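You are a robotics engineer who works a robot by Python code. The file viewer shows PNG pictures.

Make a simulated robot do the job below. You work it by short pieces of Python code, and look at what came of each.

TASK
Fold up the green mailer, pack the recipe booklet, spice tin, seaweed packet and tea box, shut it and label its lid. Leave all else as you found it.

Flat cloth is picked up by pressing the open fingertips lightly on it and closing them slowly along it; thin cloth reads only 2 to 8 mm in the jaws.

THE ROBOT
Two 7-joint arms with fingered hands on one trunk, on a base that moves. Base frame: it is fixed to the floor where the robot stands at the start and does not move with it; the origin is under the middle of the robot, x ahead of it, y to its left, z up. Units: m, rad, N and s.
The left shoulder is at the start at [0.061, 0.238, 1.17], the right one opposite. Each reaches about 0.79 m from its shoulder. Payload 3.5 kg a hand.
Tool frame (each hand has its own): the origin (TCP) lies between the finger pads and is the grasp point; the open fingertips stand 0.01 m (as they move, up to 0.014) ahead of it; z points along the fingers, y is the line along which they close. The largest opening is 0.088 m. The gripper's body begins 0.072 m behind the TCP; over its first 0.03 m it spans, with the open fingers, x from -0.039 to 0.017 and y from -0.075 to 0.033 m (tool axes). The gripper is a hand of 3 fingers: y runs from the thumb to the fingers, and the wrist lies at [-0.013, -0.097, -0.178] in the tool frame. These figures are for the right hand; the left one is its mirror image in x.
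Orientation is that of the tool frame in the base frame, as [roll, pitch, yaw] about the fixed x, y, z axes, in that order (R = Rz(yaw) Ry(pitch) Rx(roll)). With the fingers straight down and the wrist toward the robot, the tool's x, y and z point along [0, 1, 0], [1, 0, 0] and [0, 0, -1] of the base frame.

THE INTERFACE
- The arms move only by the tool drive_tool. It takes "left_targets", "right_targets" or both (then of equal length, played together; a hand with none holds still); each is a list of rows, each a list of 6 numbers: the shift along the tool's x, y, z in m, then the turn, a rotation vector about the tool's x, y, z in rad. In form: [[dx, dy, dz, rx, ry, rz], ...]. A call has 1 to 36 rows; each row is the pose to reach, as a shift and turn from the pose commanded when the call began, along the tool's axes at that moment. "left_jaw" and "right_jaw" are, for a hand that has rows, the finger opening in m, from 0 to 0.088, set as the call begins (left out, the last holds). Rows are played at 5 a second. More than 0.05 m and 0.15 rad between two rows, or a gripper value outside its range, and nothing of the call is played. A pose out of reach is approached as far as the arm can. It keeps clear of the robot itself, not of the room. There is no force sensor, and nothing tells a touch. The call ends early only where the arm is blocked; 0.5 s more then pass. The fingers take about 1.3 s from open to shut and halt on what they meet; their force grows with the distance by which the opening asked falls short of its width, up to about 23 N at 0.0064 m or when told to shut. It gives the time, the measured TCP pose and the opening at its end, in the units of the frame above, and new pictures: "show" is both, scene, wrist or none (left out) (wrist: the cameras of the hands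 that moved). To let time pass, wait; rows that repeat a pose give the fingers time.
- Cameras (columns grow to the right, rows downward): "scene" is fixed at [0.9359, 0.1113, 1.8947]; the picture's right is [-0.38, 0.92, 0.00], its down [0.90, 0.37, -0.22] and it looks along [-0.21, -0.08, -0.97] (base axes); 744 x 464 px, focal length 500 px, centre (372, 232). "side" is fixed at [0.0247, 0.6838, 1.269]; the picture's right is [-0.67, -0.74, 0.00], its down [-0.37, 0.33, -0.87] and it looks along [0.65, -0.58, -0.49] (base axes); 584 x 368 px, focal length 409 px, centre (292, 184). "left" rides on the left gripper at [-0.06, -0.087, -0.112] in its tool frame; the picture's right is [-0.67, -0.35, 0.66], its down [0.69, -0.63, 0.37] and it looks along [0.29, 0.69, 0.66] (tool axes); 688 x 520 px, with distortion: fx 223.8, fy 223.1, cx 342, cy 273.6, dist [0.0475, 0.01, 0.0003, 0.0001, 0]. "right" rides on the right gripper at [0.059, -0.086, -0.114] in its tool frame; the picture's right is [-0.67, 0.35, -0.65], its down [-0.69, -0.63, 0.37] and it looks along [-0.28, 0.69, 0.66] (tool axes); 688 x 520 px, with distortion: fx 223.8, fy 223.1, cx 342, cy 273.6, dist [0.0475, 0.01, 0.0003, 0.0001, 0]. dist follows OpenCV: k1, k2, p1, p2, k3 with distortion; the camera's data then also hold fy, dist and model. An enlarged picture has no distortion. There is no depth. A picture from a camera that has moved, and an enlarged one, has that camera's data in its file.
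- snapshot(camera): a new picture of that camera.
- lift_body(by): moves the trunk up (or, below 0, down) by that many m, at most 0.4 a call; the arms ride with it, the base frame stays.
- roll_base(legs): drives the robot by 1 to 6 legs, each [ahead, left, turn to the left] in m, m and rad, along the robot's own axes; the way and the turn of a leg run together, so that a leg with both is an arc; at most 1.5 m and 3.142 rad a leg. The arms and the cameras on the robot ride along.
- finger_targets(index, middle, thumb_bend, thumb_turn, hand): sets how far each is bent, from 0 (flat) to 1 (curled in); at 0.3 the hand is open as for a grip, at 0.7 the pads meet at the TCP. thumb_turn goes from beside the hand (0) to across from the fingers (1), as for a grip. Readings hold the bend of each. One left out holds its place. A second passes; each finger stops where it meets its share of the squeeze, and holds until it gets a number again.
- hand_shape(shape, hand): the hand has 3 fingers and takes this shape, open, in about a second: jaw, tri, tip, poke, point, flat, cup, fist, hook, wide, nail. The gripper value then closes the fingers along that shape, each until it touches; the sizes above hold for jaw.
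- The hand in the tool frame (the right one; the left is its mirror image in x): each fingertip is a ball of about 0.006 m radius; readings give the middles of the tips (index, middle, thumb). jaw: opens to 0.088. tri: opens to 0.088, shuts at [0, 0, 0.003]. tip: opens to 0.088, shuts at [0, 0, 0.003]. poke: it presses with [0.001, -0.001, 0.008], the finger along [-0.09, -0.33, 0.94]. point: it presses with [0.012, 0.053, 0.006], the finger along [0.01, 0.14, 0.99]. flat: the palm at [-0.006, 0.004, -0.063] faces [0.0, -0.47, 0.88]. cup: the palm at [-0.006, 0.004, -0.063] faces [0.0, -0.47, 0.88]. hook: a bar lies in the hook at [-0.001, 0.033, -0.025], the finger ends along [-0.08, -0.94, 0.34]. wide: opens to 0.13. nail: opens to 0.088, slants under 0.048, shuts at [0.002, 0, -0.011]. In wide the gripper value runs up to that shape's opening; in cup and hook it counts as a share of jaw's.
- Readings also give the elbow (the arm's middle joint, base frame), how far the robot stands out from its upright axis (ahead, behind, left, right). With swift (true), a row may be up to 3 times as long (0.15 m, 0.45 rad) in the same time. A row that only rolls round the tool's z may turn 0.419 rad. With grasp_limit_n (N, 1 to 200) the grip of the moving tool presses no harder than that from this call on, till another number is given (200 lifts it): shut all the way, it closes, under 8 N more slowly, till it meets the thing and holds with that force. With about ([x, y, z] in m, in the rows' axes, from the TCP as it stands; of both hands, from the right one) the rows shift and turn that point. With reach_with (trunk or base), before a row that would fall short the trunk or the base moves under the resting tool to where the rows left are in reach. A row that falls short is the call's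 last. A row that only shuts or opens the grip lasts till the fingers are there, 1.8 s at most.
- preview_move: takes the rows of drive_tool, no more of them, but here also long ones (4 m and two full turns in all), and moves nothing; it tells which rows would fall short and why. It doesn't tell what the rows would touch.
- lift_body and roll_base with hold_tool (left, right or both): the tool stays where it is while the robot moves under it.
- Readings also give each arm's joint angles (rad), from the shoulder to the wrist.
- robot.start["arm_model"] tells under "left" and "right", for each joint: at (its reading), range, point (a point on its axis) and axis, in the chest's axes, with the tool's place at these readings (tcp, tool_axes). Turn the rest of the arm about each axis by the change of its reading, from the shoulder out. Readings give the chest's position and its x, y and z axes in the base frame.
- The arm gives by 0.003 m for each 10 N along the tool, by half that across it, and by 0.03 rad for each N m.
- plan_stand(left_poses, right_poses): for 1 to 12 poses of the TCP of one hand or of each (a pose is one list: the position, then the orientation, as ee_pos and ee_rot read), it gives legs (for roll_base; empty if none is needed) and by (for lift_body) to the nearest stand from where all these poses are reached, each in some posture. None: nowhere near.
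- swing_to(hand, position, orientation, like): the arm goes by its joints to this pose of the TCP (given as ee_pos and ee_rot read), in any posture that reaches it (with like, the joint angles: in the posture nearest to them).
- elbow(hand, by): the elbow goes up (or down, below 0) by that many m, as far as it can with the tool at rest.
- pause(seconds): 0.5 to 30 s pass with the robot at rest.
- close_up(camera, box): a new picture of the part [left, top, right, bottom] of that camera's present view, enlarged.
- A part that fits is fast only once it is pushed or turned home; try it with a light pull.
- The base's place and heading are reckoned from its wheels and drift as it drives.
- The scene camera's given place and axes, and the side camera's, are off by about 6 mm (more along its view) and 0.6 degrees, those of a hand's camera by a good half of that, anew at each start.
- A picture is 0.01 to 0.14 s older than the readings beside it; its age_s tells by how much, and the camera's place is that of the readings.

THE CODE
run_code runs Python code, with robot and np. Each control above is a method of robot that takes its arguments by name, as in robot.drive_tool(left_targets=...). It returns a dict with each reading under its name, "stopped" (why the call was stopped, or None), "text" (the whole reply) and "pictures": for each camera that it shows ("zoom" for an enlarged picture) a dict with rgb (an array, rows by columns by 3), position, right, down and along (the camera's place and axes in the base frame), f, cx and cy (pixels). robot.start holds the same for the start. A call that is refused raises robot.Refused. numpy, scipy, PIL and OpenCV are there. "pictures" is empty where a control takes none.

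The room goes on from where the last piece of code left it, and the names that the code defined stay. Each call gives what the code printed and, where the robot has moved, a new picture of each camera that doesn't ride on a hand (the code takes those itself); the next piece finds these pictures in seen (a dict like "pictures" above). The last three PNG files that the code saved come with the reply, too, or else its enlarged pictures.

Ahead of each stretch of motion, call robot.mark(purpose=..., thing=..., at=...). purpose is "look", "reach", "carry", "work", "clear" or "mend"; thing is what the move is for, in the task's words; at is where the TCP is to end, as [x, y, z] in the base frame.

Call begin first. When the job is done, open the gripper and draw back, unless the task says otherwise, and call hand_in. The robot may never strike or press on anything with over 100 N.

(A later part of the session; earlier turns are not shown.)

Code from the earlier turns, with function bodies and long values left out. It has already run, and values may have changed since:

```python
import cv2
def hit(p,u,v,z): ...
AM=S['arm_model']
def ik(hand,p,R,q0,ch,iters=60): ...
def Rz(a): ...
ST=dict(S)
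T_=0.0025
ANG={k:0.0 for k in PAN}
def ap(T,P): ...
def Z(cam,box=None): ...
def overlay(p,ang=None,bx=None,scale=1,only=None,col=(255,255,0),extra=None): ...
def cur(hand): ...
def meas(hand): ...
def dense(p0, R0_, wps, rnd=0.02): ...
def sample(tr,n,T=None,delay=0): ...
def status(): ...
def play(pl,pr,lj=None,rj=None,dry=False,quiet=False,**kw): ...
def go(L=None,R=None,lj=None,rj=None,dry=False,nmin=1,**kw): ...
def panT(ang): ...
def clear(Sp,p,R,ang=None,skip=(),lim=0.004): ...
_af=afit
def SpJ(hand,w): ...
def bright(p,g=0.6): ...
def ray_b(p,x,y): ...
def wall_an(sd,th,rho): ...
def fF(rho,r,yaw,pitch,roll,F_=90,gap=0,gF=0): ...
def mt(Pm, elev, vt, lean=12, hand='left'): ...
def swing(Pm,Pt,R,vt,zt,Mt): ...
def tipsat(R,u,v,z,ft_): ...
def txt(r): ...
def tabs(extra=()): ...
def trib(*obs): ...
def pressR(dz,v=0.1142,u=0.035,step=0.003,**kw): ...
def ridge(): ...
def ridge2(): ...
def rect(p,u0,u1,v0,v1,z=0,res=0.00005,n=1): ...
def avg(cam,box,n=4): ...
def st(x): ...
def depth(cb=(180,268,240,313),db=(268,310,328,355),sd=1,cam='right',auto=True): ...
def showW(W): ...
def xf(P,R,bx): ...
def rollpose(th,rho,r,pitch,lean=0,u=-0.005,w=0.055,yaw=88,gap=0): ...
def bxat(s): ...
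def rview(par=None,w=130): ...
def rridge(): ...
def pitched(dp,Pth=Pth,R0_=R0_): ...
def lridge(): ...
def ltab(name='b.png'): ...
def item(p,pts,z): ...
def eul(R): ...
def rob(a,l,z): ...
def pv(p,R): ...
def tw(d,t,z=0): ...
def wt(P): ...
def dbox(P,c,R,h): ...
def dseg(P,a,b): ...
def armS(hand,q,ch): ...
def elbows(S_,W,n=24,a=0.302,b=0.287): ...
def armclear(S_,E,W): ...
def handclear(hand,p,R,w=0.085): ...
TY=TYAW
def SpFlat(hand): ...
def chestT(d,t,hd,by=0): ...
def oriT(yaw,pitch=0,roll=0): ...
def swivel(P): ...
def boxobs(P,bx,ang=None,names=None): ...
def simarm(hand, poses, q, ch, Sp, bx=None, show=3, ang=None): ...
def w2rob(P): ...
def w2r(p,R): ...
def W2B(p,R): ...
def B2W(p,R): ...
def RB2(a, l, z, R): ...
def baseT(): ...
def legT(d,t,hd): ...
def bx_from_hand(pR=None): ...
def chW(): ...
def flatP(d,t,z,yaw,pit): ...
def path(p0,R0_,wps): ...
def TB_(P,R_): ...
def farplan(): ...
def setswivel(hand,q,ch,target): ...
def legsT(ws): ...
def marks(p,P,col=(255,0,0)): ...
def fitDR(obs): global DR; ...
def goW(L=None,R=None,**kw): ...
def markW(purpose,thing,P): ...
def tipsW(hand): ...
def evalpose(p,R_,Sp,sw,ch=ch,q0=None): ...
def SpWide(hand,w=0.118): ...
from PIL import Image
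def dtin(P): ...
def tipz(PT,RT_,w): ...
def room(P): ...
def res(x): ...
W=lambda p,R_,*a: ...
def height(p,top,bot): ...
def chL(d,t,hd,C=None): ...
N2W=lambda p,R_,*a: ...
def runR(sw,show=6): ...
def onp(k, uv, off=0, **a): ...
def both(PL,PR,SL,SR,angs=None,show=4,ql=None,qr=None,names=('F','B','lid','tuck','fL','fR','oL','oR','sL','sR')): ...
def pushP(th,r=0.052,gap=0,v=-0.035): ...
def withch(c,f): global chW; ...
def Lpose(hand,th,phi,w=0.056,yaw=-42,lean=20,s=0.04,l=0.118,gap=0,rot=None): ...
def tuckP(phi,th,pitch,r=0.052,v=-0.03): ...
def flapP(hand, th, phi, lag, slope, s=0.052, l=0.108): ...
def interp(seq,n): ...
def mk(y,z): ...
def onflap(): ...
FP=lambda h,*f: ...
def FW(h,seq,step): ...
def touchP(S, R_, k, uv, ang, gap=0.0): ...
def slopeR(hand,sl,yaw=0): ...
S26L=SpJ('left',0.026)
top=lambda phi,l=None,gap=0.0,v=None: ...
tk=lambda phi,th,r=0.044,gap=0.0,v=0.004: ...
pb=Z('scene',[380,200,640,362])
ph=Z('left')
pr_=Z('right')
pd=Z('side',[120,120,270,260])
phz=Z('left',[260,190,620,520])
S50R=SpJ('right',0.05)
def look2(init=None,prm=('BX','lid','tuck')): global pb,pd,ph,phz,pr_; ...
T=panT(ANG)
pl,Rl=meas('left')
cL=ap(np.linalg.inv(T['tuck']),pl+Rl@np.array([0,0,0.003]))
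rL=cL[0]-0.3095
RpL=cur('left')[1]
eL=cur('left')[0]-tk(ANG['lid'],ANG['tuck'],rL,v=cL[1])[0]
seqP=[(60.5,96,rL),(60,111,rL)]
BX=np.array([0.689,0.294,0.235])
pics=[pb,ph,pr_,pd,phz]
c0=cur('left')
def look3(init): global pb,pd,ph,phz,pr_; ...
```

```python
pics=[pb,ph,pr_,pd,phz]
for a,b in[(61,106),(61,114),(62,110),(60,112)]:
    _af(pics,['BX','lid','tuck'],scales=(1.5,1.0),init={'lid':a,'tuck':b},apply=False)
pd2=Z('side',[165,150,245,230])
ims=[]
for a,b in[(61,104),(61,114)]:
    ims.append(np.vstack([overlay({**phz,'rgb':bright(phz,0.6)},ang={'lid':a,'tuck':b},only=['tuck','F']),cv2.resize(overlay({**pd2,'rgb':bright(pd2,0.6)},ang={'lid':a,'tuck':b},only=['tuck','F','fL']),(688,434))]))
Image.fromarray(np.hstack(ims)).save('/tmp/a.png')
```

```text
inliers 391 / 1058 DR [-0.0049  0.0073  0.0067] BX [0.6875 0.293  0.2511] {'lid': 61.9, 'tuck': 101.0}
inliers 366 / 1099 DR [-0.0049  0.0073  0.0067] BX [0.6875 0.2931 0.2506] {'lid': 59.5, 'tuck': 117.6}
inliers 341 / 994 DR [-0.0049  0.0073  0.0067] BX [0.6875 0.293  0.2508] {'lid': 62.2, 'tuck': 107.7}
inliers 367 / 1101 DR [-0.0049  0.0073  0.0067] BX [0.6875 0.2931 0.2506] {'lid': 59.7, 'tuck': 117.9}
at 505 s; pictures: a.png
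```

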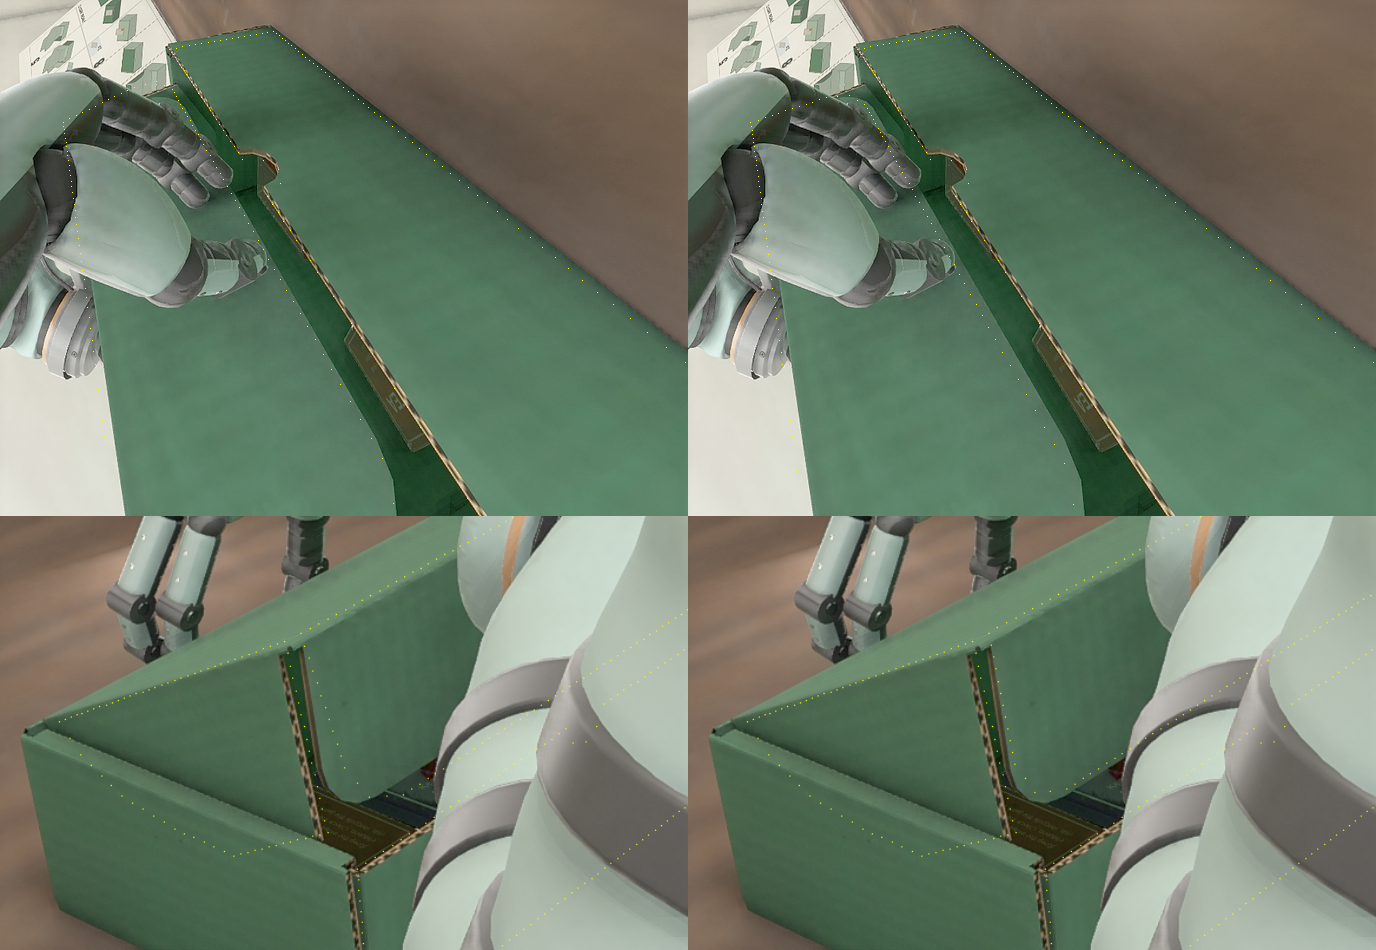

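```python
ANG['lid']=62.3; ANG['tuck']=112
Rb=cur('right')[1]; ix=np.array(ST['right_fingertips'][0]); pm,Rm=meas('right'); eR=cur('right')[0]-pm; print(eR, pm+Rm@ix); vI=(pm+Rm@ix)[1]
Hh=onp('lid',(0.1545,vI)); 
def ixP(c): return (np.array(c)-Rb@ix+eR*[1,1,1],Rb)
cs=[Hh+[0.0095,0,0.0],Hh+0.0088*np.array([np.cos(0.6),0,np.sin(0.6)]),onp('lid',(0.1545+0.008,vI),-T_-0.006,lid=63),onp('lid',(0.1545+0.03,vI),-T_-0.006,lid=66),onp('lid',(0.1545+0.033,vI),-T_-0.006,lid=78)]
for c_,a in zip(cs,(62.3,62.3,63,66,78)): print(ixP(c_)[0].round(4),clear(S50R,ixP(c_)[0]-eR,Rb,{'lid':a},lim=0.004))
markW('work','green mailer',B2W(*ixP(cs[-1]))[0])
r=go(R=[(*ixP(c_),s_,0.002) for c_,s_ in zip(cs,(0.009,0.006,0.006,0.008,0.004))])
look3({'lid':71,'tuck':108})
```

```text
[-0.0021 -0.0026 -0.0008] [0.0927 0.0324 0.0544]
[ 0.0909 -0.0009  0.0767] {'B': (2.5, 18), 'lid': (2.8, 18)}
[ 0.0887 -0.0009  0.0817] {'B': (2.3, 19), 'lid': (2.2, 19)}
[ 0.0782 -0.0009  0.0879] {'lid': (1.6, 19)}
[ 0.0576 -0.0009  0.0967] {'lid': (1.5, 19)}
[ 0.0513 -0.0009  0.0918] {'lid': (1.4, 19)}
10 rows; clock 507.6
left tcp [-0.0741  0.0049  0.0887] err mm [-1.3 -3.5  0.7] rad [ 0.004 -0.002 -0.004] open 0.0234 bend [0.58, 0.58, 0.6, 1.0] 
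    tips [[-0.0758, -0.0146, 0.0829], [-0.0666, -0.014, 0.0941], [-0.0707, 0.0234, 0.0875]] 
    q [0.194, 0.443, -0.777, 2.093, 0.466, -0.99, -0.569] elb [-0.352  0.343  0.169]
right tcp [0.0544 0.0009 0.0979] err mm [3.2 1.8 6.2] rad [ 0.003 -0.007 -0.005] open 0.0499 bend [0.47, 0.48, 0.47, 1.0] 
    tips [[0.0526, 0.0322, 0.0945], [0.0649, 0.0321, 0.0956], [0.0552, -0.0311, 0.0962]] 
    q [0.944, 0.302, -0.796, 1.21, 1.555, -1.265, -0.574] elb [-0.191 -0.282  0.275]
inliers 343 / 847 DR [-0.0049  0.0073  0.0067] BX [0.6845 0.2943 0.3088] {'lid': 71.8, 'tuck': 118.8}
[0.2191 0.146  0.    ] 5.729559092650769 tuck tip [-0.0569  0.      0.0552]
at 508 s; pictures: scene, side, a.png, c.png, b.png
```

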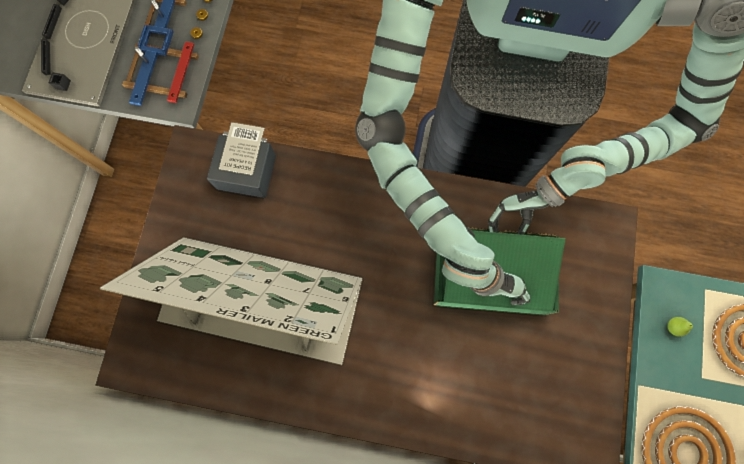

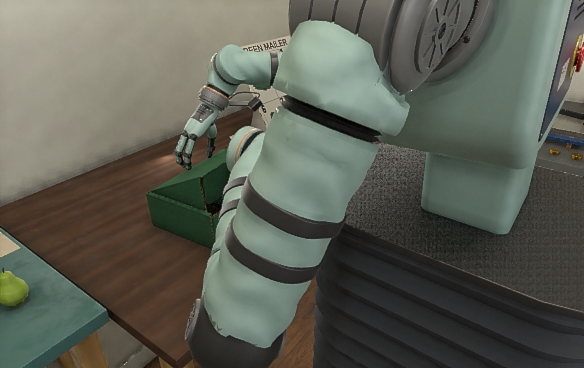

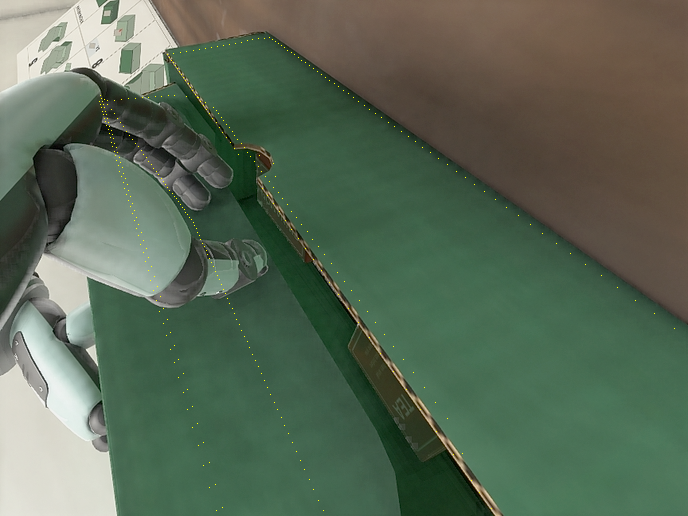

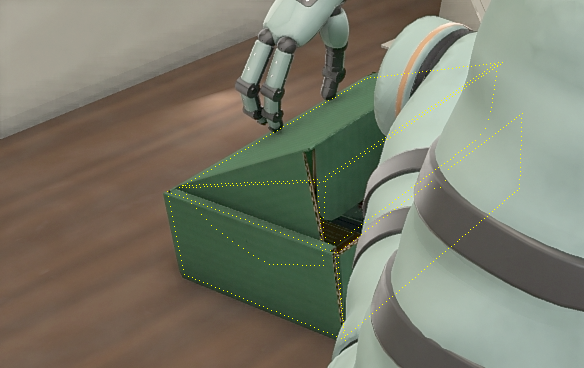

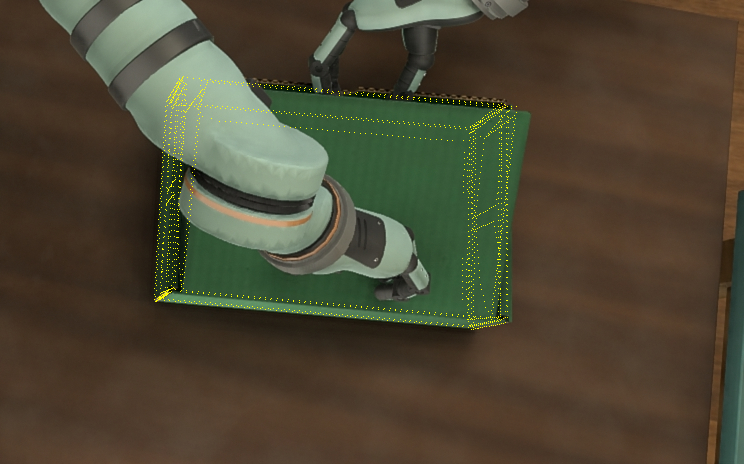

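```python
pics=[pb,ph,pr_,pd,phz]
for a,b in[(62,112),(63,116),(64,110)]:
    _af(pics,['BX','lid','tuck'],scales=(1.5,1.0),init={'lid':a,'tuck':b},apply=False)
ANG['lid']=63; ANG['tuck']=114
pd2=Z('side',[165,150,245,240]); prz=Z('right',[100,150,420,450]); pz1=Z('scene',[415,215,485,315])
Image.fromarray(overlay({**pd2,'rgb':bright(pd2,0.6)},only=['tuck','F','fL'],scale=2)).save('/tmp/a.png'); Image.fromarray(overlay({**prz,'rgb':bright(prz,0.6)},only=['tuck','F','fR','lid'])).save('/tmp/b.png'); Image.fromarray(overlay({**phz,'rgb':bright(phz,0.6)},only=['tuck','F','fR'])).save('/tmp/c.png')
status()
```

```text
inliers 371 / 1029 DR [-0.0049  0.0073  0.0067] BX [0.6846 0.2942 0.3095] {'lid': 63.3, 'tuck': 115.0}
inliers 398 / 1071 DR [-0.0049  0.0073  0.0067] BX [0.6845 0.2944 0.3084] {'lid': 66.3, 'tuck': 127.6}
inliers 389 / 1059 DR [-0.0049  0.0073  0.0067] BX [0.6845 0.2943 0.3083] {'lid': 65.0, 'tuck': 122.7}
left tcp [-0.0712  0.0069  0.0887] err mm [-1.5 -3.4  0.7] rad [ 0.004 -0.003 -0.004] open 0.0234 bend [0.58, 0.58, 0.6, 1.0] 
    tips [[-0.074, -0.0125, 0.0829], [-0.0648, -0.0123, 0.0941], [-0.0667, 0.0252, 0.0875]] 
    q [0.194, 0.443, -0.777, 2.093, 0.466, -0.99, -0.569] elb [-0.329  0.36   0.169]
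right tcp [ 0.0569 -0.0044  0.0979] err mm [3.3 1.6 6.2] rad [ 0.003 -0.007 -0.005] open 0.0499 bend [0.47, 0.48, 0.47, 1.0] 
    tips [[0.0569, 0.027, 0.0945], [0.0692, 0.0262, 0.0956], [0.0559, -0.0364, 0.0962]] 
    q [0.944, 0.302, -0.796, 1.21, 1.555, -1.265, -0.574] elb [-0.204 -0.272  0.275]
at 508 s; pictures: a.png, b.png, c.png
```

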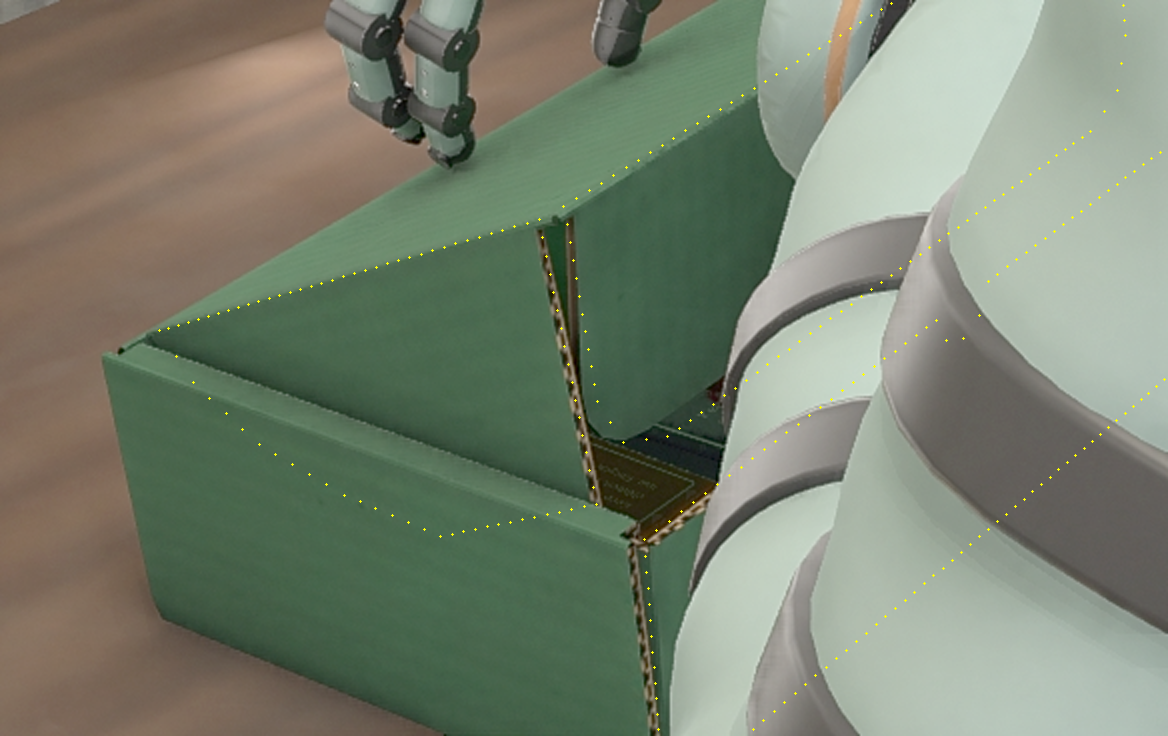

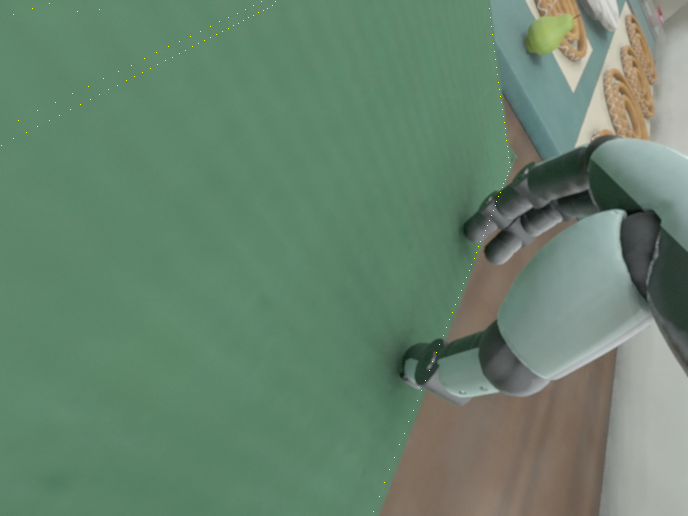

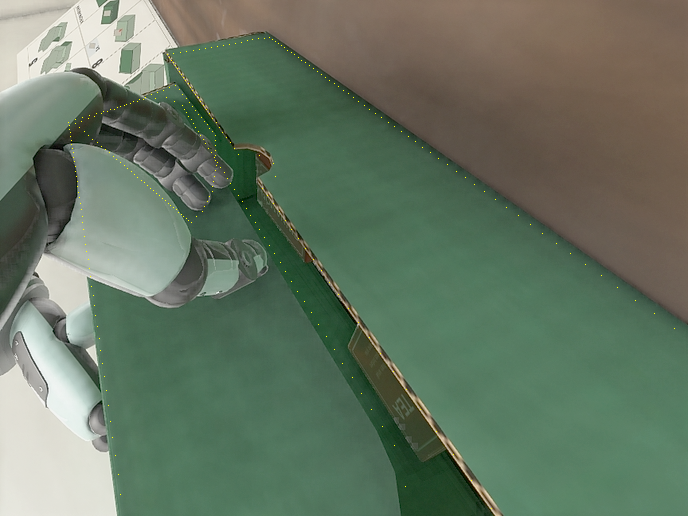

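```python
Rb=cur('right')[1]; ix=np.array([0.005,0.031,0.003]); vI=0.027; eR=np.array([-0.002,-0.0015,-0.001])
cs=[onp('lid',(0.1545+l,vI),-T_-0.006,lid=a) for l,a in[(0.034,68.5),(0.062,66.5),(0.067,76)]]
print([ixP(c_)[0].round(4) for c_ in cs],cur('right')[0])
markW('work','green mailer',B2W(*ixP(cs[-1]))[0])
r=go(R=[(*ixP(c_),s_,0.003) for c_,s_ in zip(cs,(0.008,0.012,0.005))])
pb=Z('scene',[380,200,640,362]); ph=Z('left'); pr_=Z('right'); pd=Z('side',[140,130,260,260]); phz=Z('left',[260,190,620,520]); pics=[pb,ph,pr_,pd,phz]
_af(pics,['BX'],scales=(4,2,1.2),panels=['base','F','B','oL','oR','sL','sR'])
for a,b in[(64,116),(68,116),(72,116)]:
    _af(pics,['lid','tuck'],scales=(1.5,1.0),init={'lid':a,'tuck':b},apply=False)
Image.fromarray(bright(phz,0.6)).save('/tmp/a.png'); Image.fromarray(overlay({**pd,'rgb':bright(pd,0.6)},ang={'lid':70},only=['lid','F','oL'],scale=2)).save('/tmp/c.png')
```

```text
[array([ 0.0502, -0.0057,  0.0963]), array([ 0.0252, -0.0057,  0.1084]), array([ 0.0159, -0.0057,  0.1003])] [ 0.0536 -0.006   0.0918]
6 rows; clock 510.0
left tcp [-0.0698  0.008   0.0878] err mm [-0.1 -2.4 -0.2] rad [ 0.005  0.    -0.003] open 0.023 bend [0.58, 0.57, 0.6, 1.0] 
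    tips [[-0.0726, -0.0114, 0.082], [-0.0637, -0.0122, 0.0914], [-0.0653, 0.0262, 0.0866]] 
    q [0.194, 0.443, -0.777, 2.091, 0.466, -0.991, -0.567] elb [-0.328  0.356  0.169]
right tcp [ 0.0186 -0.0059  0.1064] err mm [ 2.7 -0.1  6.1] rad [ 0.005 -0.004 -0.003] open 0.0488 bend [0.47, 0.48, 0.48, 1.0] 
    tips [[0.0171, 0.0254, 0.1031], [0.0308, 0.0247, 0.1041], [0.0184, -0.0375, 0.1051]] 
    q [0.876, 0.379, -0.826, 1.44, 1.508, -1.292, -0.421] elb [-0.215 -0.299  0.264]
inliers 270 / 515 DR [-0.0049  0.0073  0.0067] BX [0.6753 0.2917 0.3559] {}
inliers 346 / 922 DR [-0.0049  0.0073  0.0067] BX [0.6753 0.2917 0.3559] {'lid': 70.5, 'tuck': 117.7}
inliers 347 / 922 DR [-0.0049  0.0073  0.0067] BX [0.6753 0.2917 0.3559] {'lid': 70.5, 'tuck': 117.8}
inliers 318 / 835 DR [-0.0049  0.0073  0.0067] BX [0.6753 0.2917 0.3559] {'lid': 72.7, 'tuck': 114.5}
at 510 s; pictures: scene, side, a.png, c.png
```

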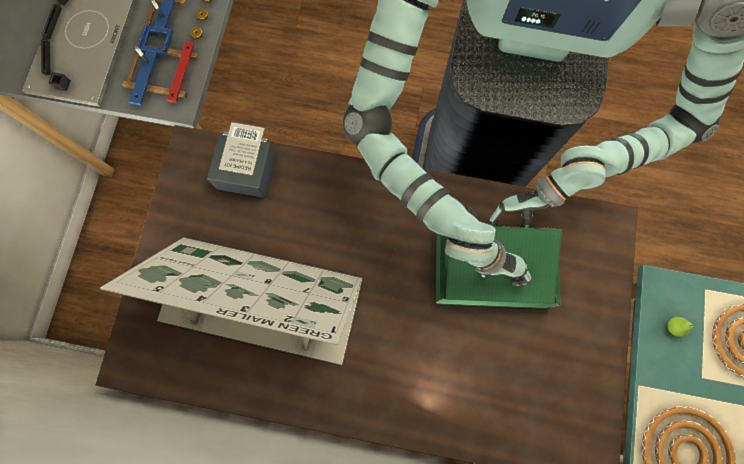

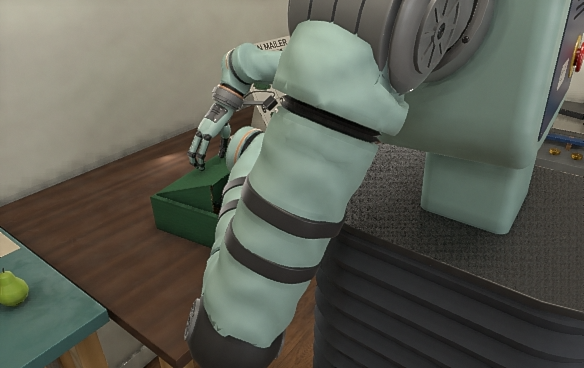

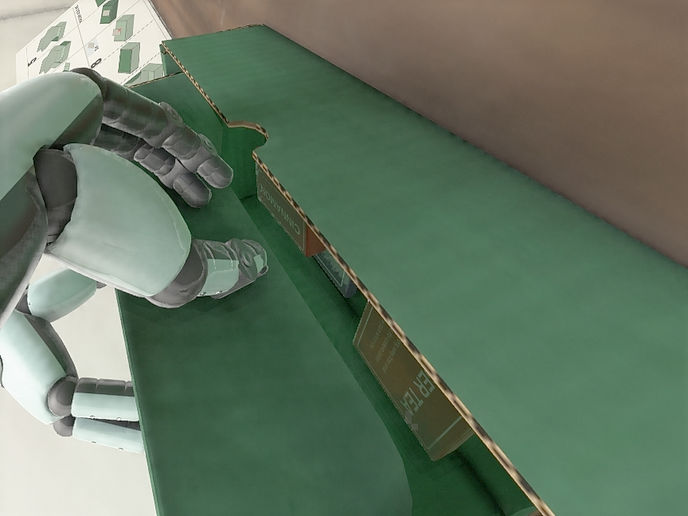

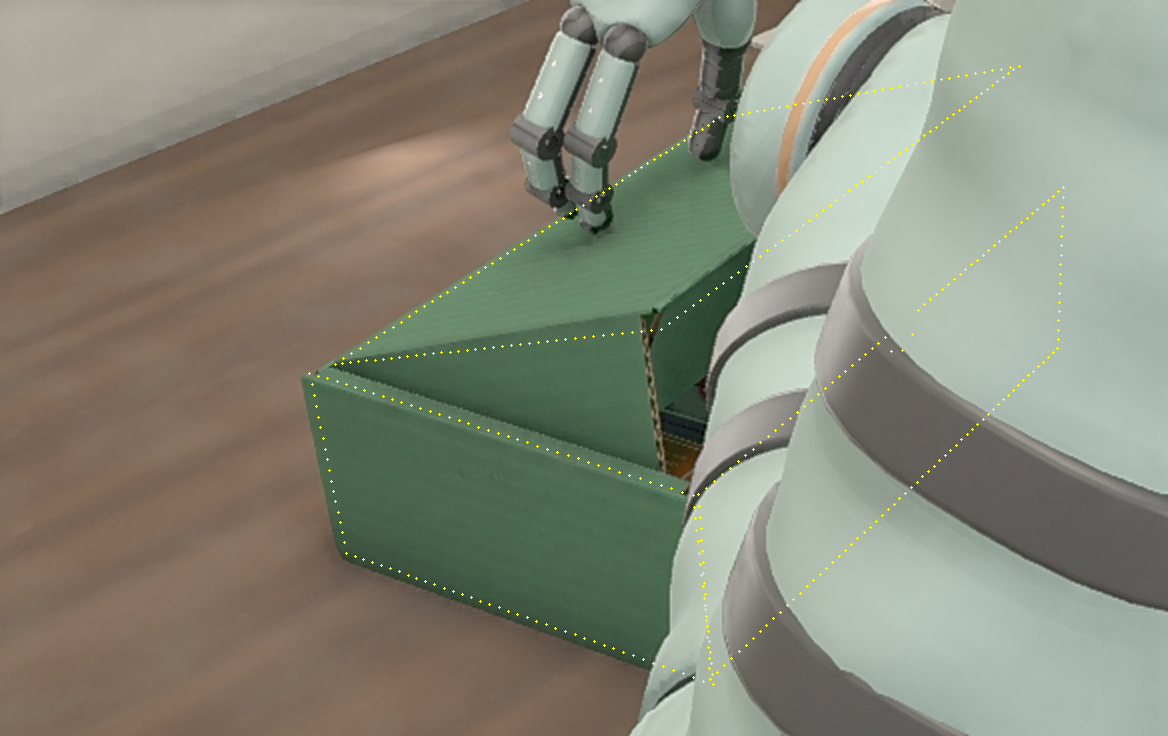

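```python
ANG['lid']=68.5; ANG['tuck']=125
pm,Rm=meas('right'); ci=ap(np.linalg.inv(panT(ANG)['lid']),pm+Rm@np.array(ST['right_fingertips'][0])); print(ci[0]-0.1545,ci[1],ci[2])
cr=cur('right'); cl=cur('left'); print(cr[0],cl[0])
RtL=slopeR('left',58,-4)
tl_=lambda phi,gap=0.0,l=0.135:touchP(S26L,RtL,'lid',(0.1545+l,0.012),{'lid':phi},gap)
segL=[(cl[0]+[-0.018,0,0.014],cl[1],0.009,0.004),(np.array([-0.102,0.014,0.122]),slopeR('left',46,-4),0.02,0.01),(np.array([-0.085,0.012,0.148]),RtL,0.025,0.012),(*tl_(74,gap=0.012),0.02)]
PL=path(*cl,segL); n=len(PL); PR=sample(dense(*cr,[(cr[0]+[-0.002,0,-0.006],cr[1],0.003)]),n,T=4,delay=1); print(n)
both(PL,PR,S26L,S50R,angs=[{'lid':min(74,68.5+1.4*i),'tuck':100} for i in range(n)],show=20,names=('F','lid'))
markW('work','green mailer',B2W(*tl_(91))[0])
r=play(PL,PR)
def look4(inits):
    global pb,ph,pr_,pd,phz,pics
    pb=Z('scene',[380,200,640,362]); ph=Z('left'); pr_=Z('right'); pd=Z('side',[140,130,260,260]); phz=Z('left',[260,190,620,520]); pics=[pb,ph,pr_,pd,phz]
    _af(pics,['BX'],scales=(4,2,1.2),panels=['base','F','B','oL','oR','sL','sR'])
    for a,b in inits: _af(pics,['lid'],scales=(1.5,1.0),init={'lid':a,'tuck':b},apply=False)
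    Image.fromarray(overlay({**phz,'rgb':bright(phz,0.6)},ang={'lid':a,'tuck':b},only=['lid','F'])).save('/tmp/a.png'); Image.fromarray(overlay({**pd,'rgb':bright(pd,0.6)},ang={'lid':a,'tuck':b},only=['lid','F','oL'],scale=2)).save('/tmp/c.png'); Image.fromarray(bright(pb,0.7)).save('/tmp/b.png')
look4([(78,95),(74,98)])
```

```text
0.058190635593799445 0.023786281067842766 -0.009320913409490192
[ 0.0252 -0.0073  0.1003] [-0.0596  0.0128  0.088 ]
10
0  | l e0.000 sw-30 mg0.41 [ 0.2  0.4 -0.8  2.1  0.5 -1.  -0.6] | r e0.000 sw52 mg0.77 [ 0.9  0.4 -0.8  1.4  1.5 -1.3 -0.4]
9  | l e0.000 sw-26 mg0.40 [ 0.3  0.3 -0.6  2.1  0.9 -1.5 -0.3] | r e0.000 sw52 mg0.77 [ 0.9  0.4 -0.8  1.4  1.5 -1.3 -0.5]
{'l:F': (0.0124, 0, 18), 'l:lid': (0.0083, 2, 27), 'r:lid': (-0.0062, 4, 9), 'hands': (0.026, 9)}
10 rows; clock 512.6
left tcp [-0.0449  0.0107  0.1377] err mm [ 1.1 -1.4  1.5] rad [ 0.001 -0.003 -0.002] open 0.0231 bend [0.58, 0.58, 0.6, 1.0] 
    tips [[-0.0487, -0.0086, 0.1324], [-0.0366, -0.0095, 0.1398], [-0.0413, 0.0291, 0.1357]] 
    q [0.332, 0.314, -0.581, 2.122, 0.911, -1.527, -0.342] elb [-0.264  0.332  0.171]
right tcp [ 0.0235 -0.0073  0.0977] err mm [0.3 0.  3.4] rad [-0.     0.002  0.003] open 0.0495 bend [0.47, 0.48, 0.48, 1.0] 
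    tips [[0.0232, 0.024, 0.0942], [0.0369, 0.0228, 0.0952], [0.0202, -0.0392, 0.0966]] 
    q [0.86, 0.377, -0.834, 1.436, 1.501, -1.283, -0.433] elb [-0.226 -0.29   0.262]
inliers 251 / 510 DR [-0.0049  0.0073  0.0067] BX [0.672  0.292  0.3561] {}
inliers 301 / 918 DR [-0.0049  0.0073  0.0067] BX [0.672  0.292  0.3561] {'lid': 78.6}
inliers 295 / 998 DR [-0.0049  0.0073  0.0067] BX [0.672  0.292  0.3561] {'lid': 73.7}
at 513 s; pictures: scene, side, a.png, c.png, b.png
```

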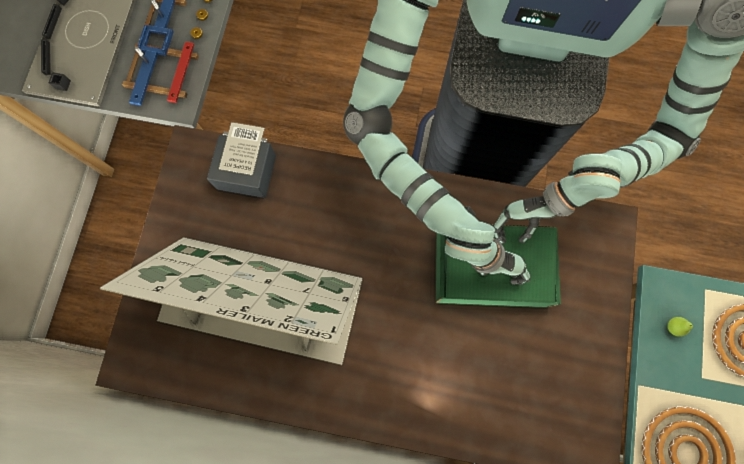

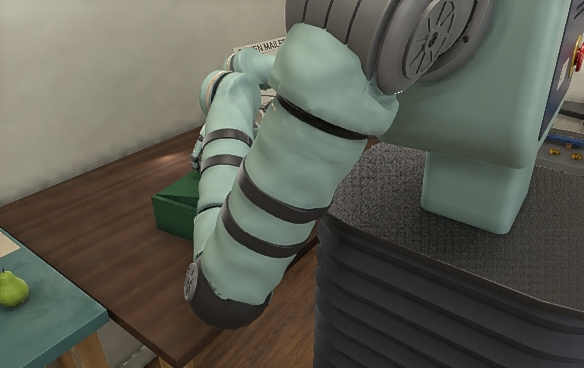

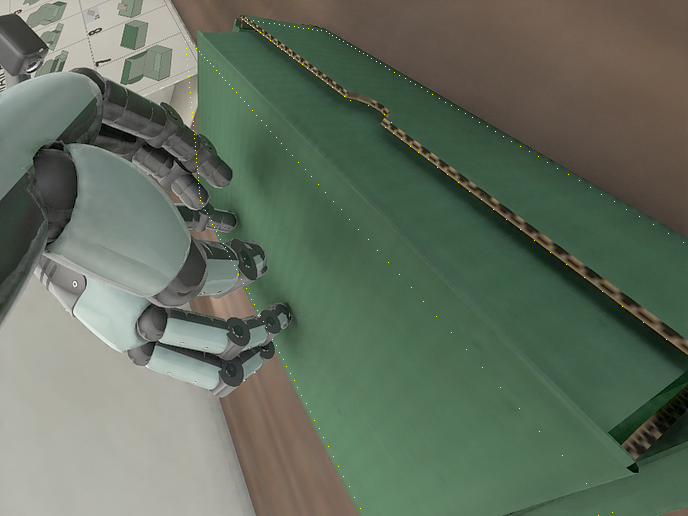

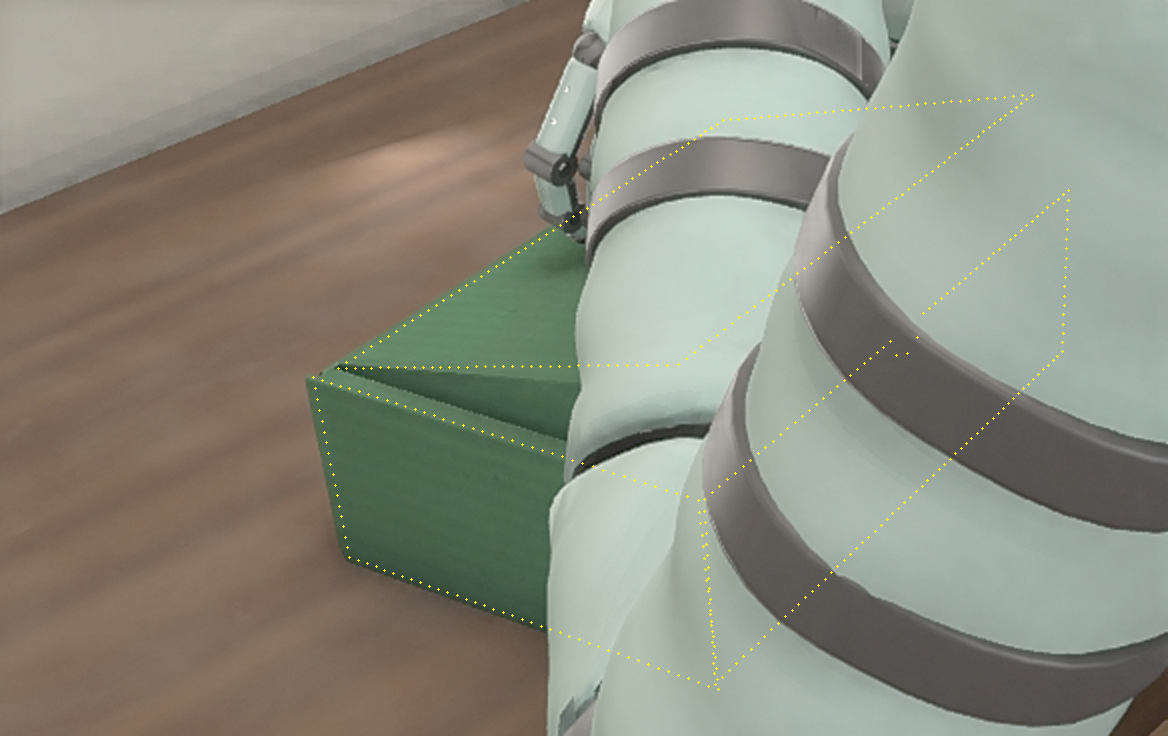

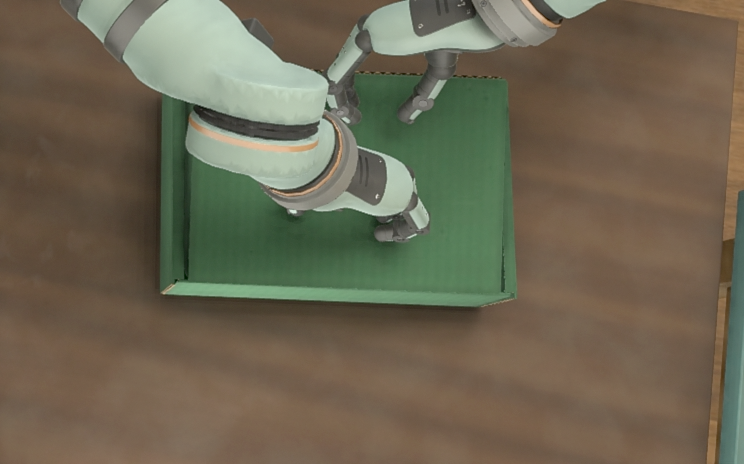

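```python
ANG['lid']=77; ANG['tuck']=96
pD=Z('scene',[205,112,290,182])
for z in(0.8555,): print([wt(hit(pD,x,y,z)).round(4) for x,y in[(0,0)]])
```

```text
[array([-0.0099, -0.5892,  0.8555])]
at 513 s; pictures: 1152_zoom.png
```

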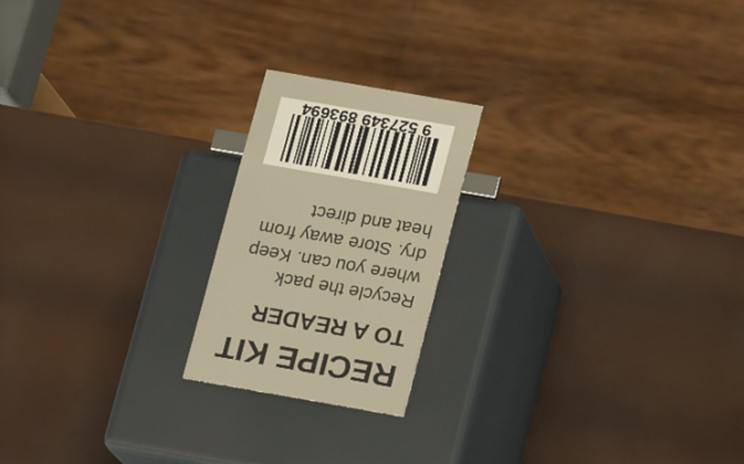

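```python
ZL=0.8555
LC=np.array([hit(pD,x,y,ZL) for x,y in[(266,69),(483,106),(404,417),(183,378)]]); print(wt(LC).round(4),[np.linalg.norm(LC[i]-LC[(i+1)%4]).round(4) for i in range(4)])
print('bar',[wt(hit(pD,x,y,ZL-0.001)).round(4) for x,y in[(214,129),(501,178),(497,198)]])
e=wt(LC[2]+LC[3])-wt(LC[0]+LC[1]); yawL=np.degrees(np.arctan2(e[1],e[0])); print(yawL)
def flipR(yaw,sl): 
    a=np.radians(sl); return Rz(np.radians(yaw))@mk([-np.sin(a),0,-np.cos(a)],[np.cos(a),0,-np.sin(a)])
RLb=Rz(TY)@flipR(yawL,22); dL=Rz(TY+np.radians(yawL))[:,0]; PLb=(LC[0]+LC[1])/2+dL*0.010
S20R=SpJ('right',0.02); Pq=PLb+S20R[:,:3]@RLb.T; print('disp clr',(room(Pq)['disp']-S20R[:,3]).min(), wt(Pq[[9,19,29,23]]).round(3))
cr=cur('right')
segR=[W(cr[0]+[0.003,-0.005,0.035],cr[1],0.025,0.02),(tw(0.17,-0.10,0.93),Rz(TY)@mk([-0.55,0.8,-0.2],[0.35,0,-0.93]),0.046,0.08),(tw(0.04,-0.32,0.93),Rz(TY)@mk([-0.65,0.35,-0.6],[0.7,0,-0.7]),0.046,0.08),(PLb-0.06*dL+[0,0,0.03],RLb,0.046,0.03),(PLb-0.04*dL,RLb,0.02)]
pp=path(*B2W(*cr),segR); print(len(pp)); q=simarm('right',pp,np.array(ST['right_joint angles']),chW(),S20R,bx=BX,show=3)
pp=path(*pp[-1],[(PLb,RLb,0.01)]); q=simarm('right',pp,q,chW(),S20R,show=9)
```

```text
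[[-0.0019 -0.4927  0.8555]
 [-0.0024 -0.4164  0.8555]
 [ 0.1114 -0.416   0.8555]
 [ 0.1118 -0.4921  0.8555]] [np.float64(0.0763), np.float64(0.1138), np.float64(0.0761), np.float64(0.1137)]
bar [array([ 0.0224, -0.505 ,  0.8545]), array([ 0.0217, -0.4045,  0.8545]), array([ 0.0291, -0.4041,  0.8545])]
0.23945167026692923
disp clr 0.014023613719726252 [[ 0.016 -0.454  0.87 ]
 [ 0.005 -0.459  0.84 ]
 [ 0.005 -0.445  0.84 ]
 [-0.026 -0.446  0.834]]
19
0 err 0.0002 tcp [0.24 0.14 0.89] elb [ 0.03 -0.17  1.05] sw 53 q [ 0.88  0.39 -0.83  1.44  1.52 -1.3  -0.42] mg 0.79
3 err 0.0 tcp [0.21 0.04 0.92] elb [ 0.01 -0.25  1.07] sw 60 q [ 0.81  0.66 -0.77  1.69  1.76 -1.46 -0.62] mg 0.83
6 err 0.0 tcp [ 0.17 -0.09  0.93] elb [-0.05 -0.34  1.1 ] sw 70 q [ 0.64  0.99 -0.65  1.88  1.99 -1.59 -1.03] mg 0.63
9 err 0.0 tcp [ 0.11 -0.21  0.93] elb [-0.16 -0.4   1.15] sw 84 q [ 0.22  1.32 -0.37  2.1   1.97 -1.52 -1.51] mg 0.41
12 err 0.0 tcp [ 0.04 -0.32  0.92] elb [-0.29 -0.41  1.2 ] sw 97 q [-0.63  1.39  0.28  2.16  1.78 -1.24 -2.21] mg 0.35
15 err 0.0054 tcp [-0.03 -0.42  0.9 ] elb [-0.37 -0.38  1.24] sw 117 q [-1.13  1.29  0.41  2.02  1.5  -0.57 -2.98] mg 0.02
16 err 0.02 tcp [-0.05 -0.45  0.89] elb [-0.36 -0.39  1.24] sw 125 q [-1.13  1.33  0.29  1.95  1.28 -0.32 -2.98] mg 0.02
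17 err 0.0056 tcp [-0.04 -0.45  0.87] elb [-0.3  -0.41  1.27] sw 144 q [-1.13  1.57  0.08  1.83  0.57  0.05 -2.32] mg 0.02
18 err 0.0001 tcp [-0.03 -0.45  0.86] elb [-0.3  -0.41  1.26] sw 143 q [-1.04  1.57 -0.01  1.81  0.57  0.04 -2.31] mg 0.11
{'disp': (0.049, 18), 'B': (0.047, 0), 'lid': (0.013, 0), 'tuck': (0.041, 4), 'fR': (0.03, 4), 'oR': (0.054, 4), 'iR': (0.055, 4)}
0 err 0.0 tcp [-0.02 -0.45  0.86] elb [-0.29 -0.41  1.26] sw 143 q [-1.    1.59 -0.03  1.81  0.58  0.03 -2.3 ] mg 0.15
4 err 0.0001 tcp [ 0.01 -0.45  0.86] elb [-0.27 -0.41  1.26] sw 142 q [-0.81  1.65 -0.19  1.79  0.62  0.   -2.26] mg 0.34
{'disp': (0.014, 4)}
at 513 s; pictures: none, as the robot has not moved
```

```python
print(np.array(AM['right']['range']).round(2).tolist())
rng=np.random.default_rng(0)
def fam(p,R_,ch,hand='right',n=60):
    lim=np.array(AM[hand]['range']); out=[]
    for i in range(n):
        q,e,P=ik(hand,p,R_,rng.uniform(lim[:,0],lim[:,1]),ch,80)
        if e<0.001: out.append((round(swivel(P)),q.round(1),round(float(np.minimum(q-lim[:,0],lim[:,1]-q).min()),2)))
    out.sort(key=lambda x:(x[1][5]>0,x[0])); last=None
    for s,q,m in out:
        k=(q[5]>0,s//20,round(q[6]))
        if k!=last and -20<s<150: print('   ',s,q,m)
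        last=k
ch=chW(); Pp=B2W(np.array([-0.047,-0.02,0.10]),np.eye(3))[0]; yb=np.degrees(BX[2]-TY)
for nm,Rf in[('flip',lambda y,s:Rz(TY)@flipR(y,s)),('std',lambda y,s:oriT(y,90-s))]:
    for y in(0,):
        print(nm,y,'pick'); fam(PLb,Rf(y,22),ch); print(nm,y,'place'); fam(Pp,Rf(y+yb,25),ch)
```

```text
[[-1.15, 2.97], [-0.4, 2.57], [-2.57, 2.57], [0.03, 2.51], [-2.86, 2.86], [-2.86, 2.86], [-3.0, 3.0]]
flip 0 pick
    0 [ 0.1  0.1  1.3  1.8  1.3 -2.2  2.8] 0.23
    62 [-0.5  0.6  0.6  1.8  1.5 -1.3  3. ] 0.03
    141 [-0.8  1.6 -0.2  1.8  1.3 -0.  -3. ] 0.03
    142 [-0.8  1.6 -0.2  1.8  0.7 -0.  -2.3] 0.34
    142 [-0.8  1.6 -0.2  1.8 -2.8  0.   1.2] 0.02
    142 [-0.8  1.7 -0.2  1.8  2.5  0.   2.1] 0.34
    142 [-0.8  1.6 -0.2  1.8  1.3 -0.  -3. ] 0.04
    143 [-0.8  1.7 -0.2  1.8  1.7  0.   3. ] 0.02
    143 [-0.8  1.7 -0.2  1.8  1.4  0.  -3. ] 0.02
    -3 [ 0.1  0.1  1.3  1.8  2.8  2.2 -2. ] 0.02
    30 [-0.3  0.3  0.9  1.8 -2.8  1.8 -1.3] 0.02
    52 [-0.5  0.5  0.7  1.8 -2.5  1.4 -1. ] 0.34
flip 0 place
    0 [ 0.2 -0.1 -0.7  1.9  0.4 -2.  -2. ] 0.29
    25 [ 0.4  0.1 -0.9  1.9  0.7 -2.1 -1.6] 0.55
    56 [ 0.8  0.4 -1.2  1.9  1.  -2.  -1.2] 0.6
    67 [ 1.   0.4 -1.4  1.9  1.  -1.9 -1.1] 0.59
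    91 [ 1.3  0.4 -1.7  1.9  1.1 -1.6 -0.9] 0.59
    104 [ 1.5  0.4 -1.8  1.9  1.1 -1.5 -0.8] 0.59
    120 [ 1.6  0.3 -2.   1.9  1.1 -1.3 -0.6] 0.55
    146 [ 1.9  0.1 -2.3  1.9  1.1 -0.9 -0.4] 0.29
    -14 [ 0.1 -0.3 -0.6  1.9  2.1  1.9 -0.3] 0.14
    0 [ 0.2 -0.1 -0.7  1.9  2.2  2.  -0.2] 0.29
    26 [ 0.5  0.2 -0.9  1.9  2.5  2.1  0.2] 0.4
    41 [ 0.6  0.3 -1.1  1.9  2.6  2.   0.4] 0.22
    56 [ 0.8  0.4 -1.2  1.9  2.8  2.   0.7] 0.02
    107 [ 1.5  0.4 -1.9  1.9 -2.8  1.4  1.6] 0.02
    123 [ 1.7  0.3 -2.   1.9 -2.7  1.2  1.8] 0.15
std 0 pick
    23 [-0.1  0.2  1.1  1.1  2.7 -1.6 -1.5] 0.17
    74 [-0.4  0.6  0.4  1.1 -2.8 -1.4 -2. ] 0.06
    83 [-0.4  0.6  0.2  1.1 -2.6 -1.4 -2.1] 0.24
    102 [-0.5  0.8 -0.   1.1 -2.3 -1.4 -2.3] 0.61
    143 [-0.3  1.1 -0.8  1.1 -1.4 -1.8 -2.4] 0.63
    10 [-0.   0.2  1.3  1.1 -1.7  1.8  0.7] 0.6
    26 [-0.1  0.3  1.1  1.1 -1.4  1.6  0.7] 0.65
    45 [-0.3  0.4  0.8  1.1 -1.   1.5  0.6] 0.76
    77 [-0.4  0.6  0.3  1.1 -0.4  1.4  0.3] 0.73
    80 [-0.4  0.6  0.3  1.1 -0.3  1.4  0.3] 0.72
    110 [-0.4  0.9 -0.2  1.1  0.2  1.5 -0. ] 0.7
    127 [-0.4  1.  -0.4  1.1  0.4  1.6 -0.2] 0.76
std 0 place
    -11 [-0.1  0.  -0.7  1.6 -2.1 -0.7  2.3] 0.4
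    29 [ 0.3  0.3 -1.2  1.6 -1.2 -1.3  2.2] 0.71
    40 [ 0.4  0.4 -1.3  1.6 -1.  -1.5  2.3] 0.71
    83 [ 0.9  0.3 -1.9  1.6 -0.1 -2.3  2.9] 0.11
    101 [ 1.1  0.2 -2.1  1.6  0.4 -2.6 -3. ] 0.03
    17 [ 0.1  0.2 -1.   1.6  1.1  1.1 -1.6] 0.64
    37 [ 0.4  0.3 -1.3  1.6  1.2  1.4 -1.7] 0.75
    43 [ 0.4  0.4 -1.4  1.6  1.3  1.6 -1.7] 0.76
    79 [ 0.9  0.3 -1.9  1.6  1.3  2.2 -1.9] 0.67
    94 [ 1.   0.3 -2.1  1.6  1.4  2.5 -2. ] 0.38
at 513 s; pictures: none, as the robot has not moved
```

```python
for y,s in[(-35,20),(-45,15)]:
    print(y,s,'pick'); fam(PLb,Rz(TY)@flipR(y,s),ch,n=40); print('place'); fam(Pp,Rz(TY)@flipR(y+yb,s+5),ch,n=40)
```

```text
-35 20 pick
    7 [-0.1 -0.   1.   2.   0.8 -1.7 -3. ] 0.02
    86 [-0.7  0.9  0.2  2.   0.8 -1.  -2. ] 0.49
    111 [-0.7  1.3  0.   2.   0.6 -0.8 -1.6] 0.44
    121 [-0.7  1.4 -0.1  2.   0.5 -0.7 -1.4] 0.45
    141 [-0.4  1.7 -0.6  2.   0.2 -0.7 -0.9] 0.5
place
    -10 [ 0.3 -0.3 -0.6  1.6  0.1 -2.2 -1.4] 0.05
    1 [ 0.4 -0.2 -0.7  1.6  0.4 -2.3 -1.2] 0.16
    25 [ 0.6 -0.  -0.9  1.6  0.9 -2.5 -0.7] 0.37
    48 [ 0.8  0.1 -1.2  1.6  1.2 -2.4 -0.4] 0.45
    76 [ 1.2  0.2 -1.5  1.7  1.4 -2.1 -0.3] 0.62
    111 [ 1.6  0.2 -1.9  1.7  1.5 -1.6 -0.2] 0.57
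    16 [ 0.5 -0.1 -0.8  1.6  2.   2.4  0.4] 0.3
    63 [ 1.   0.2 -1.3  1.7  2.8  2.3  1.2] 0.05
    101 [ 1.5  0.2 -1.8  1.7 -2.7  1.8  1.8] 0.12
-45 15 pick
    0 [-0.  -0.1  1.   2.1  0.6 -1.5 -3. ] 0.04
    104 [-0.6  1.2 -0.1  2.   0.5 -1.  -1.3] 0.48
    137 [-0.3  1.7 -0.7  2.1  0.3 -1.  -0.7] 0.46
    146 [ 0.1  1.7 -1.2  2.1  0.2 -1.  -0.5] 0.44
    -15 [ 0.2 -0.2  1.3  2.1  2.8  1.6 -1. ] 0.06
    139 [2.9 2.2 2.3 1.9 2.8 0.9 2. ] 0.03
    146 [ 0.2  1.7 -1.3  2.1  2.8  1.   2.1] 0.02
place
    -9 [ 0.3 -0.4 -0.6  1.5  0.  -2.2 -1.1] 0.02
    8 [ 0.5 -0.2 -0.8  1.5  0.4 -2.4 -0.8] 0.18
    49 [ 0.9  0.  -1.2  1.5  1.2 -2.5 -0.2] 0.33
    97 [ 1.4  0.1 -1.7  1.5  1.6 -2.  -0. ] 0.52
    124 [ 1.7  0.  -2.   1.5  1.7 -1.6 -0. ] 0.43
    -1 [ 0.4 -0.3 -0.7  1.5  1.7  2.3  0.5] 0.1
    21 [ 0.6 -0.1 -0.9  1.5  1.9  2.5  0.6] 0.28
    101 [ 1.5  0.1 -1.8  1.5 -2.8  1.9  1.9] 0.08
    145 [ 1.9 -0.1 -2.2  1.5 -2.   1.2  2.4] 0.3
at 513 s; pictures: none, as the robot has not moved
```

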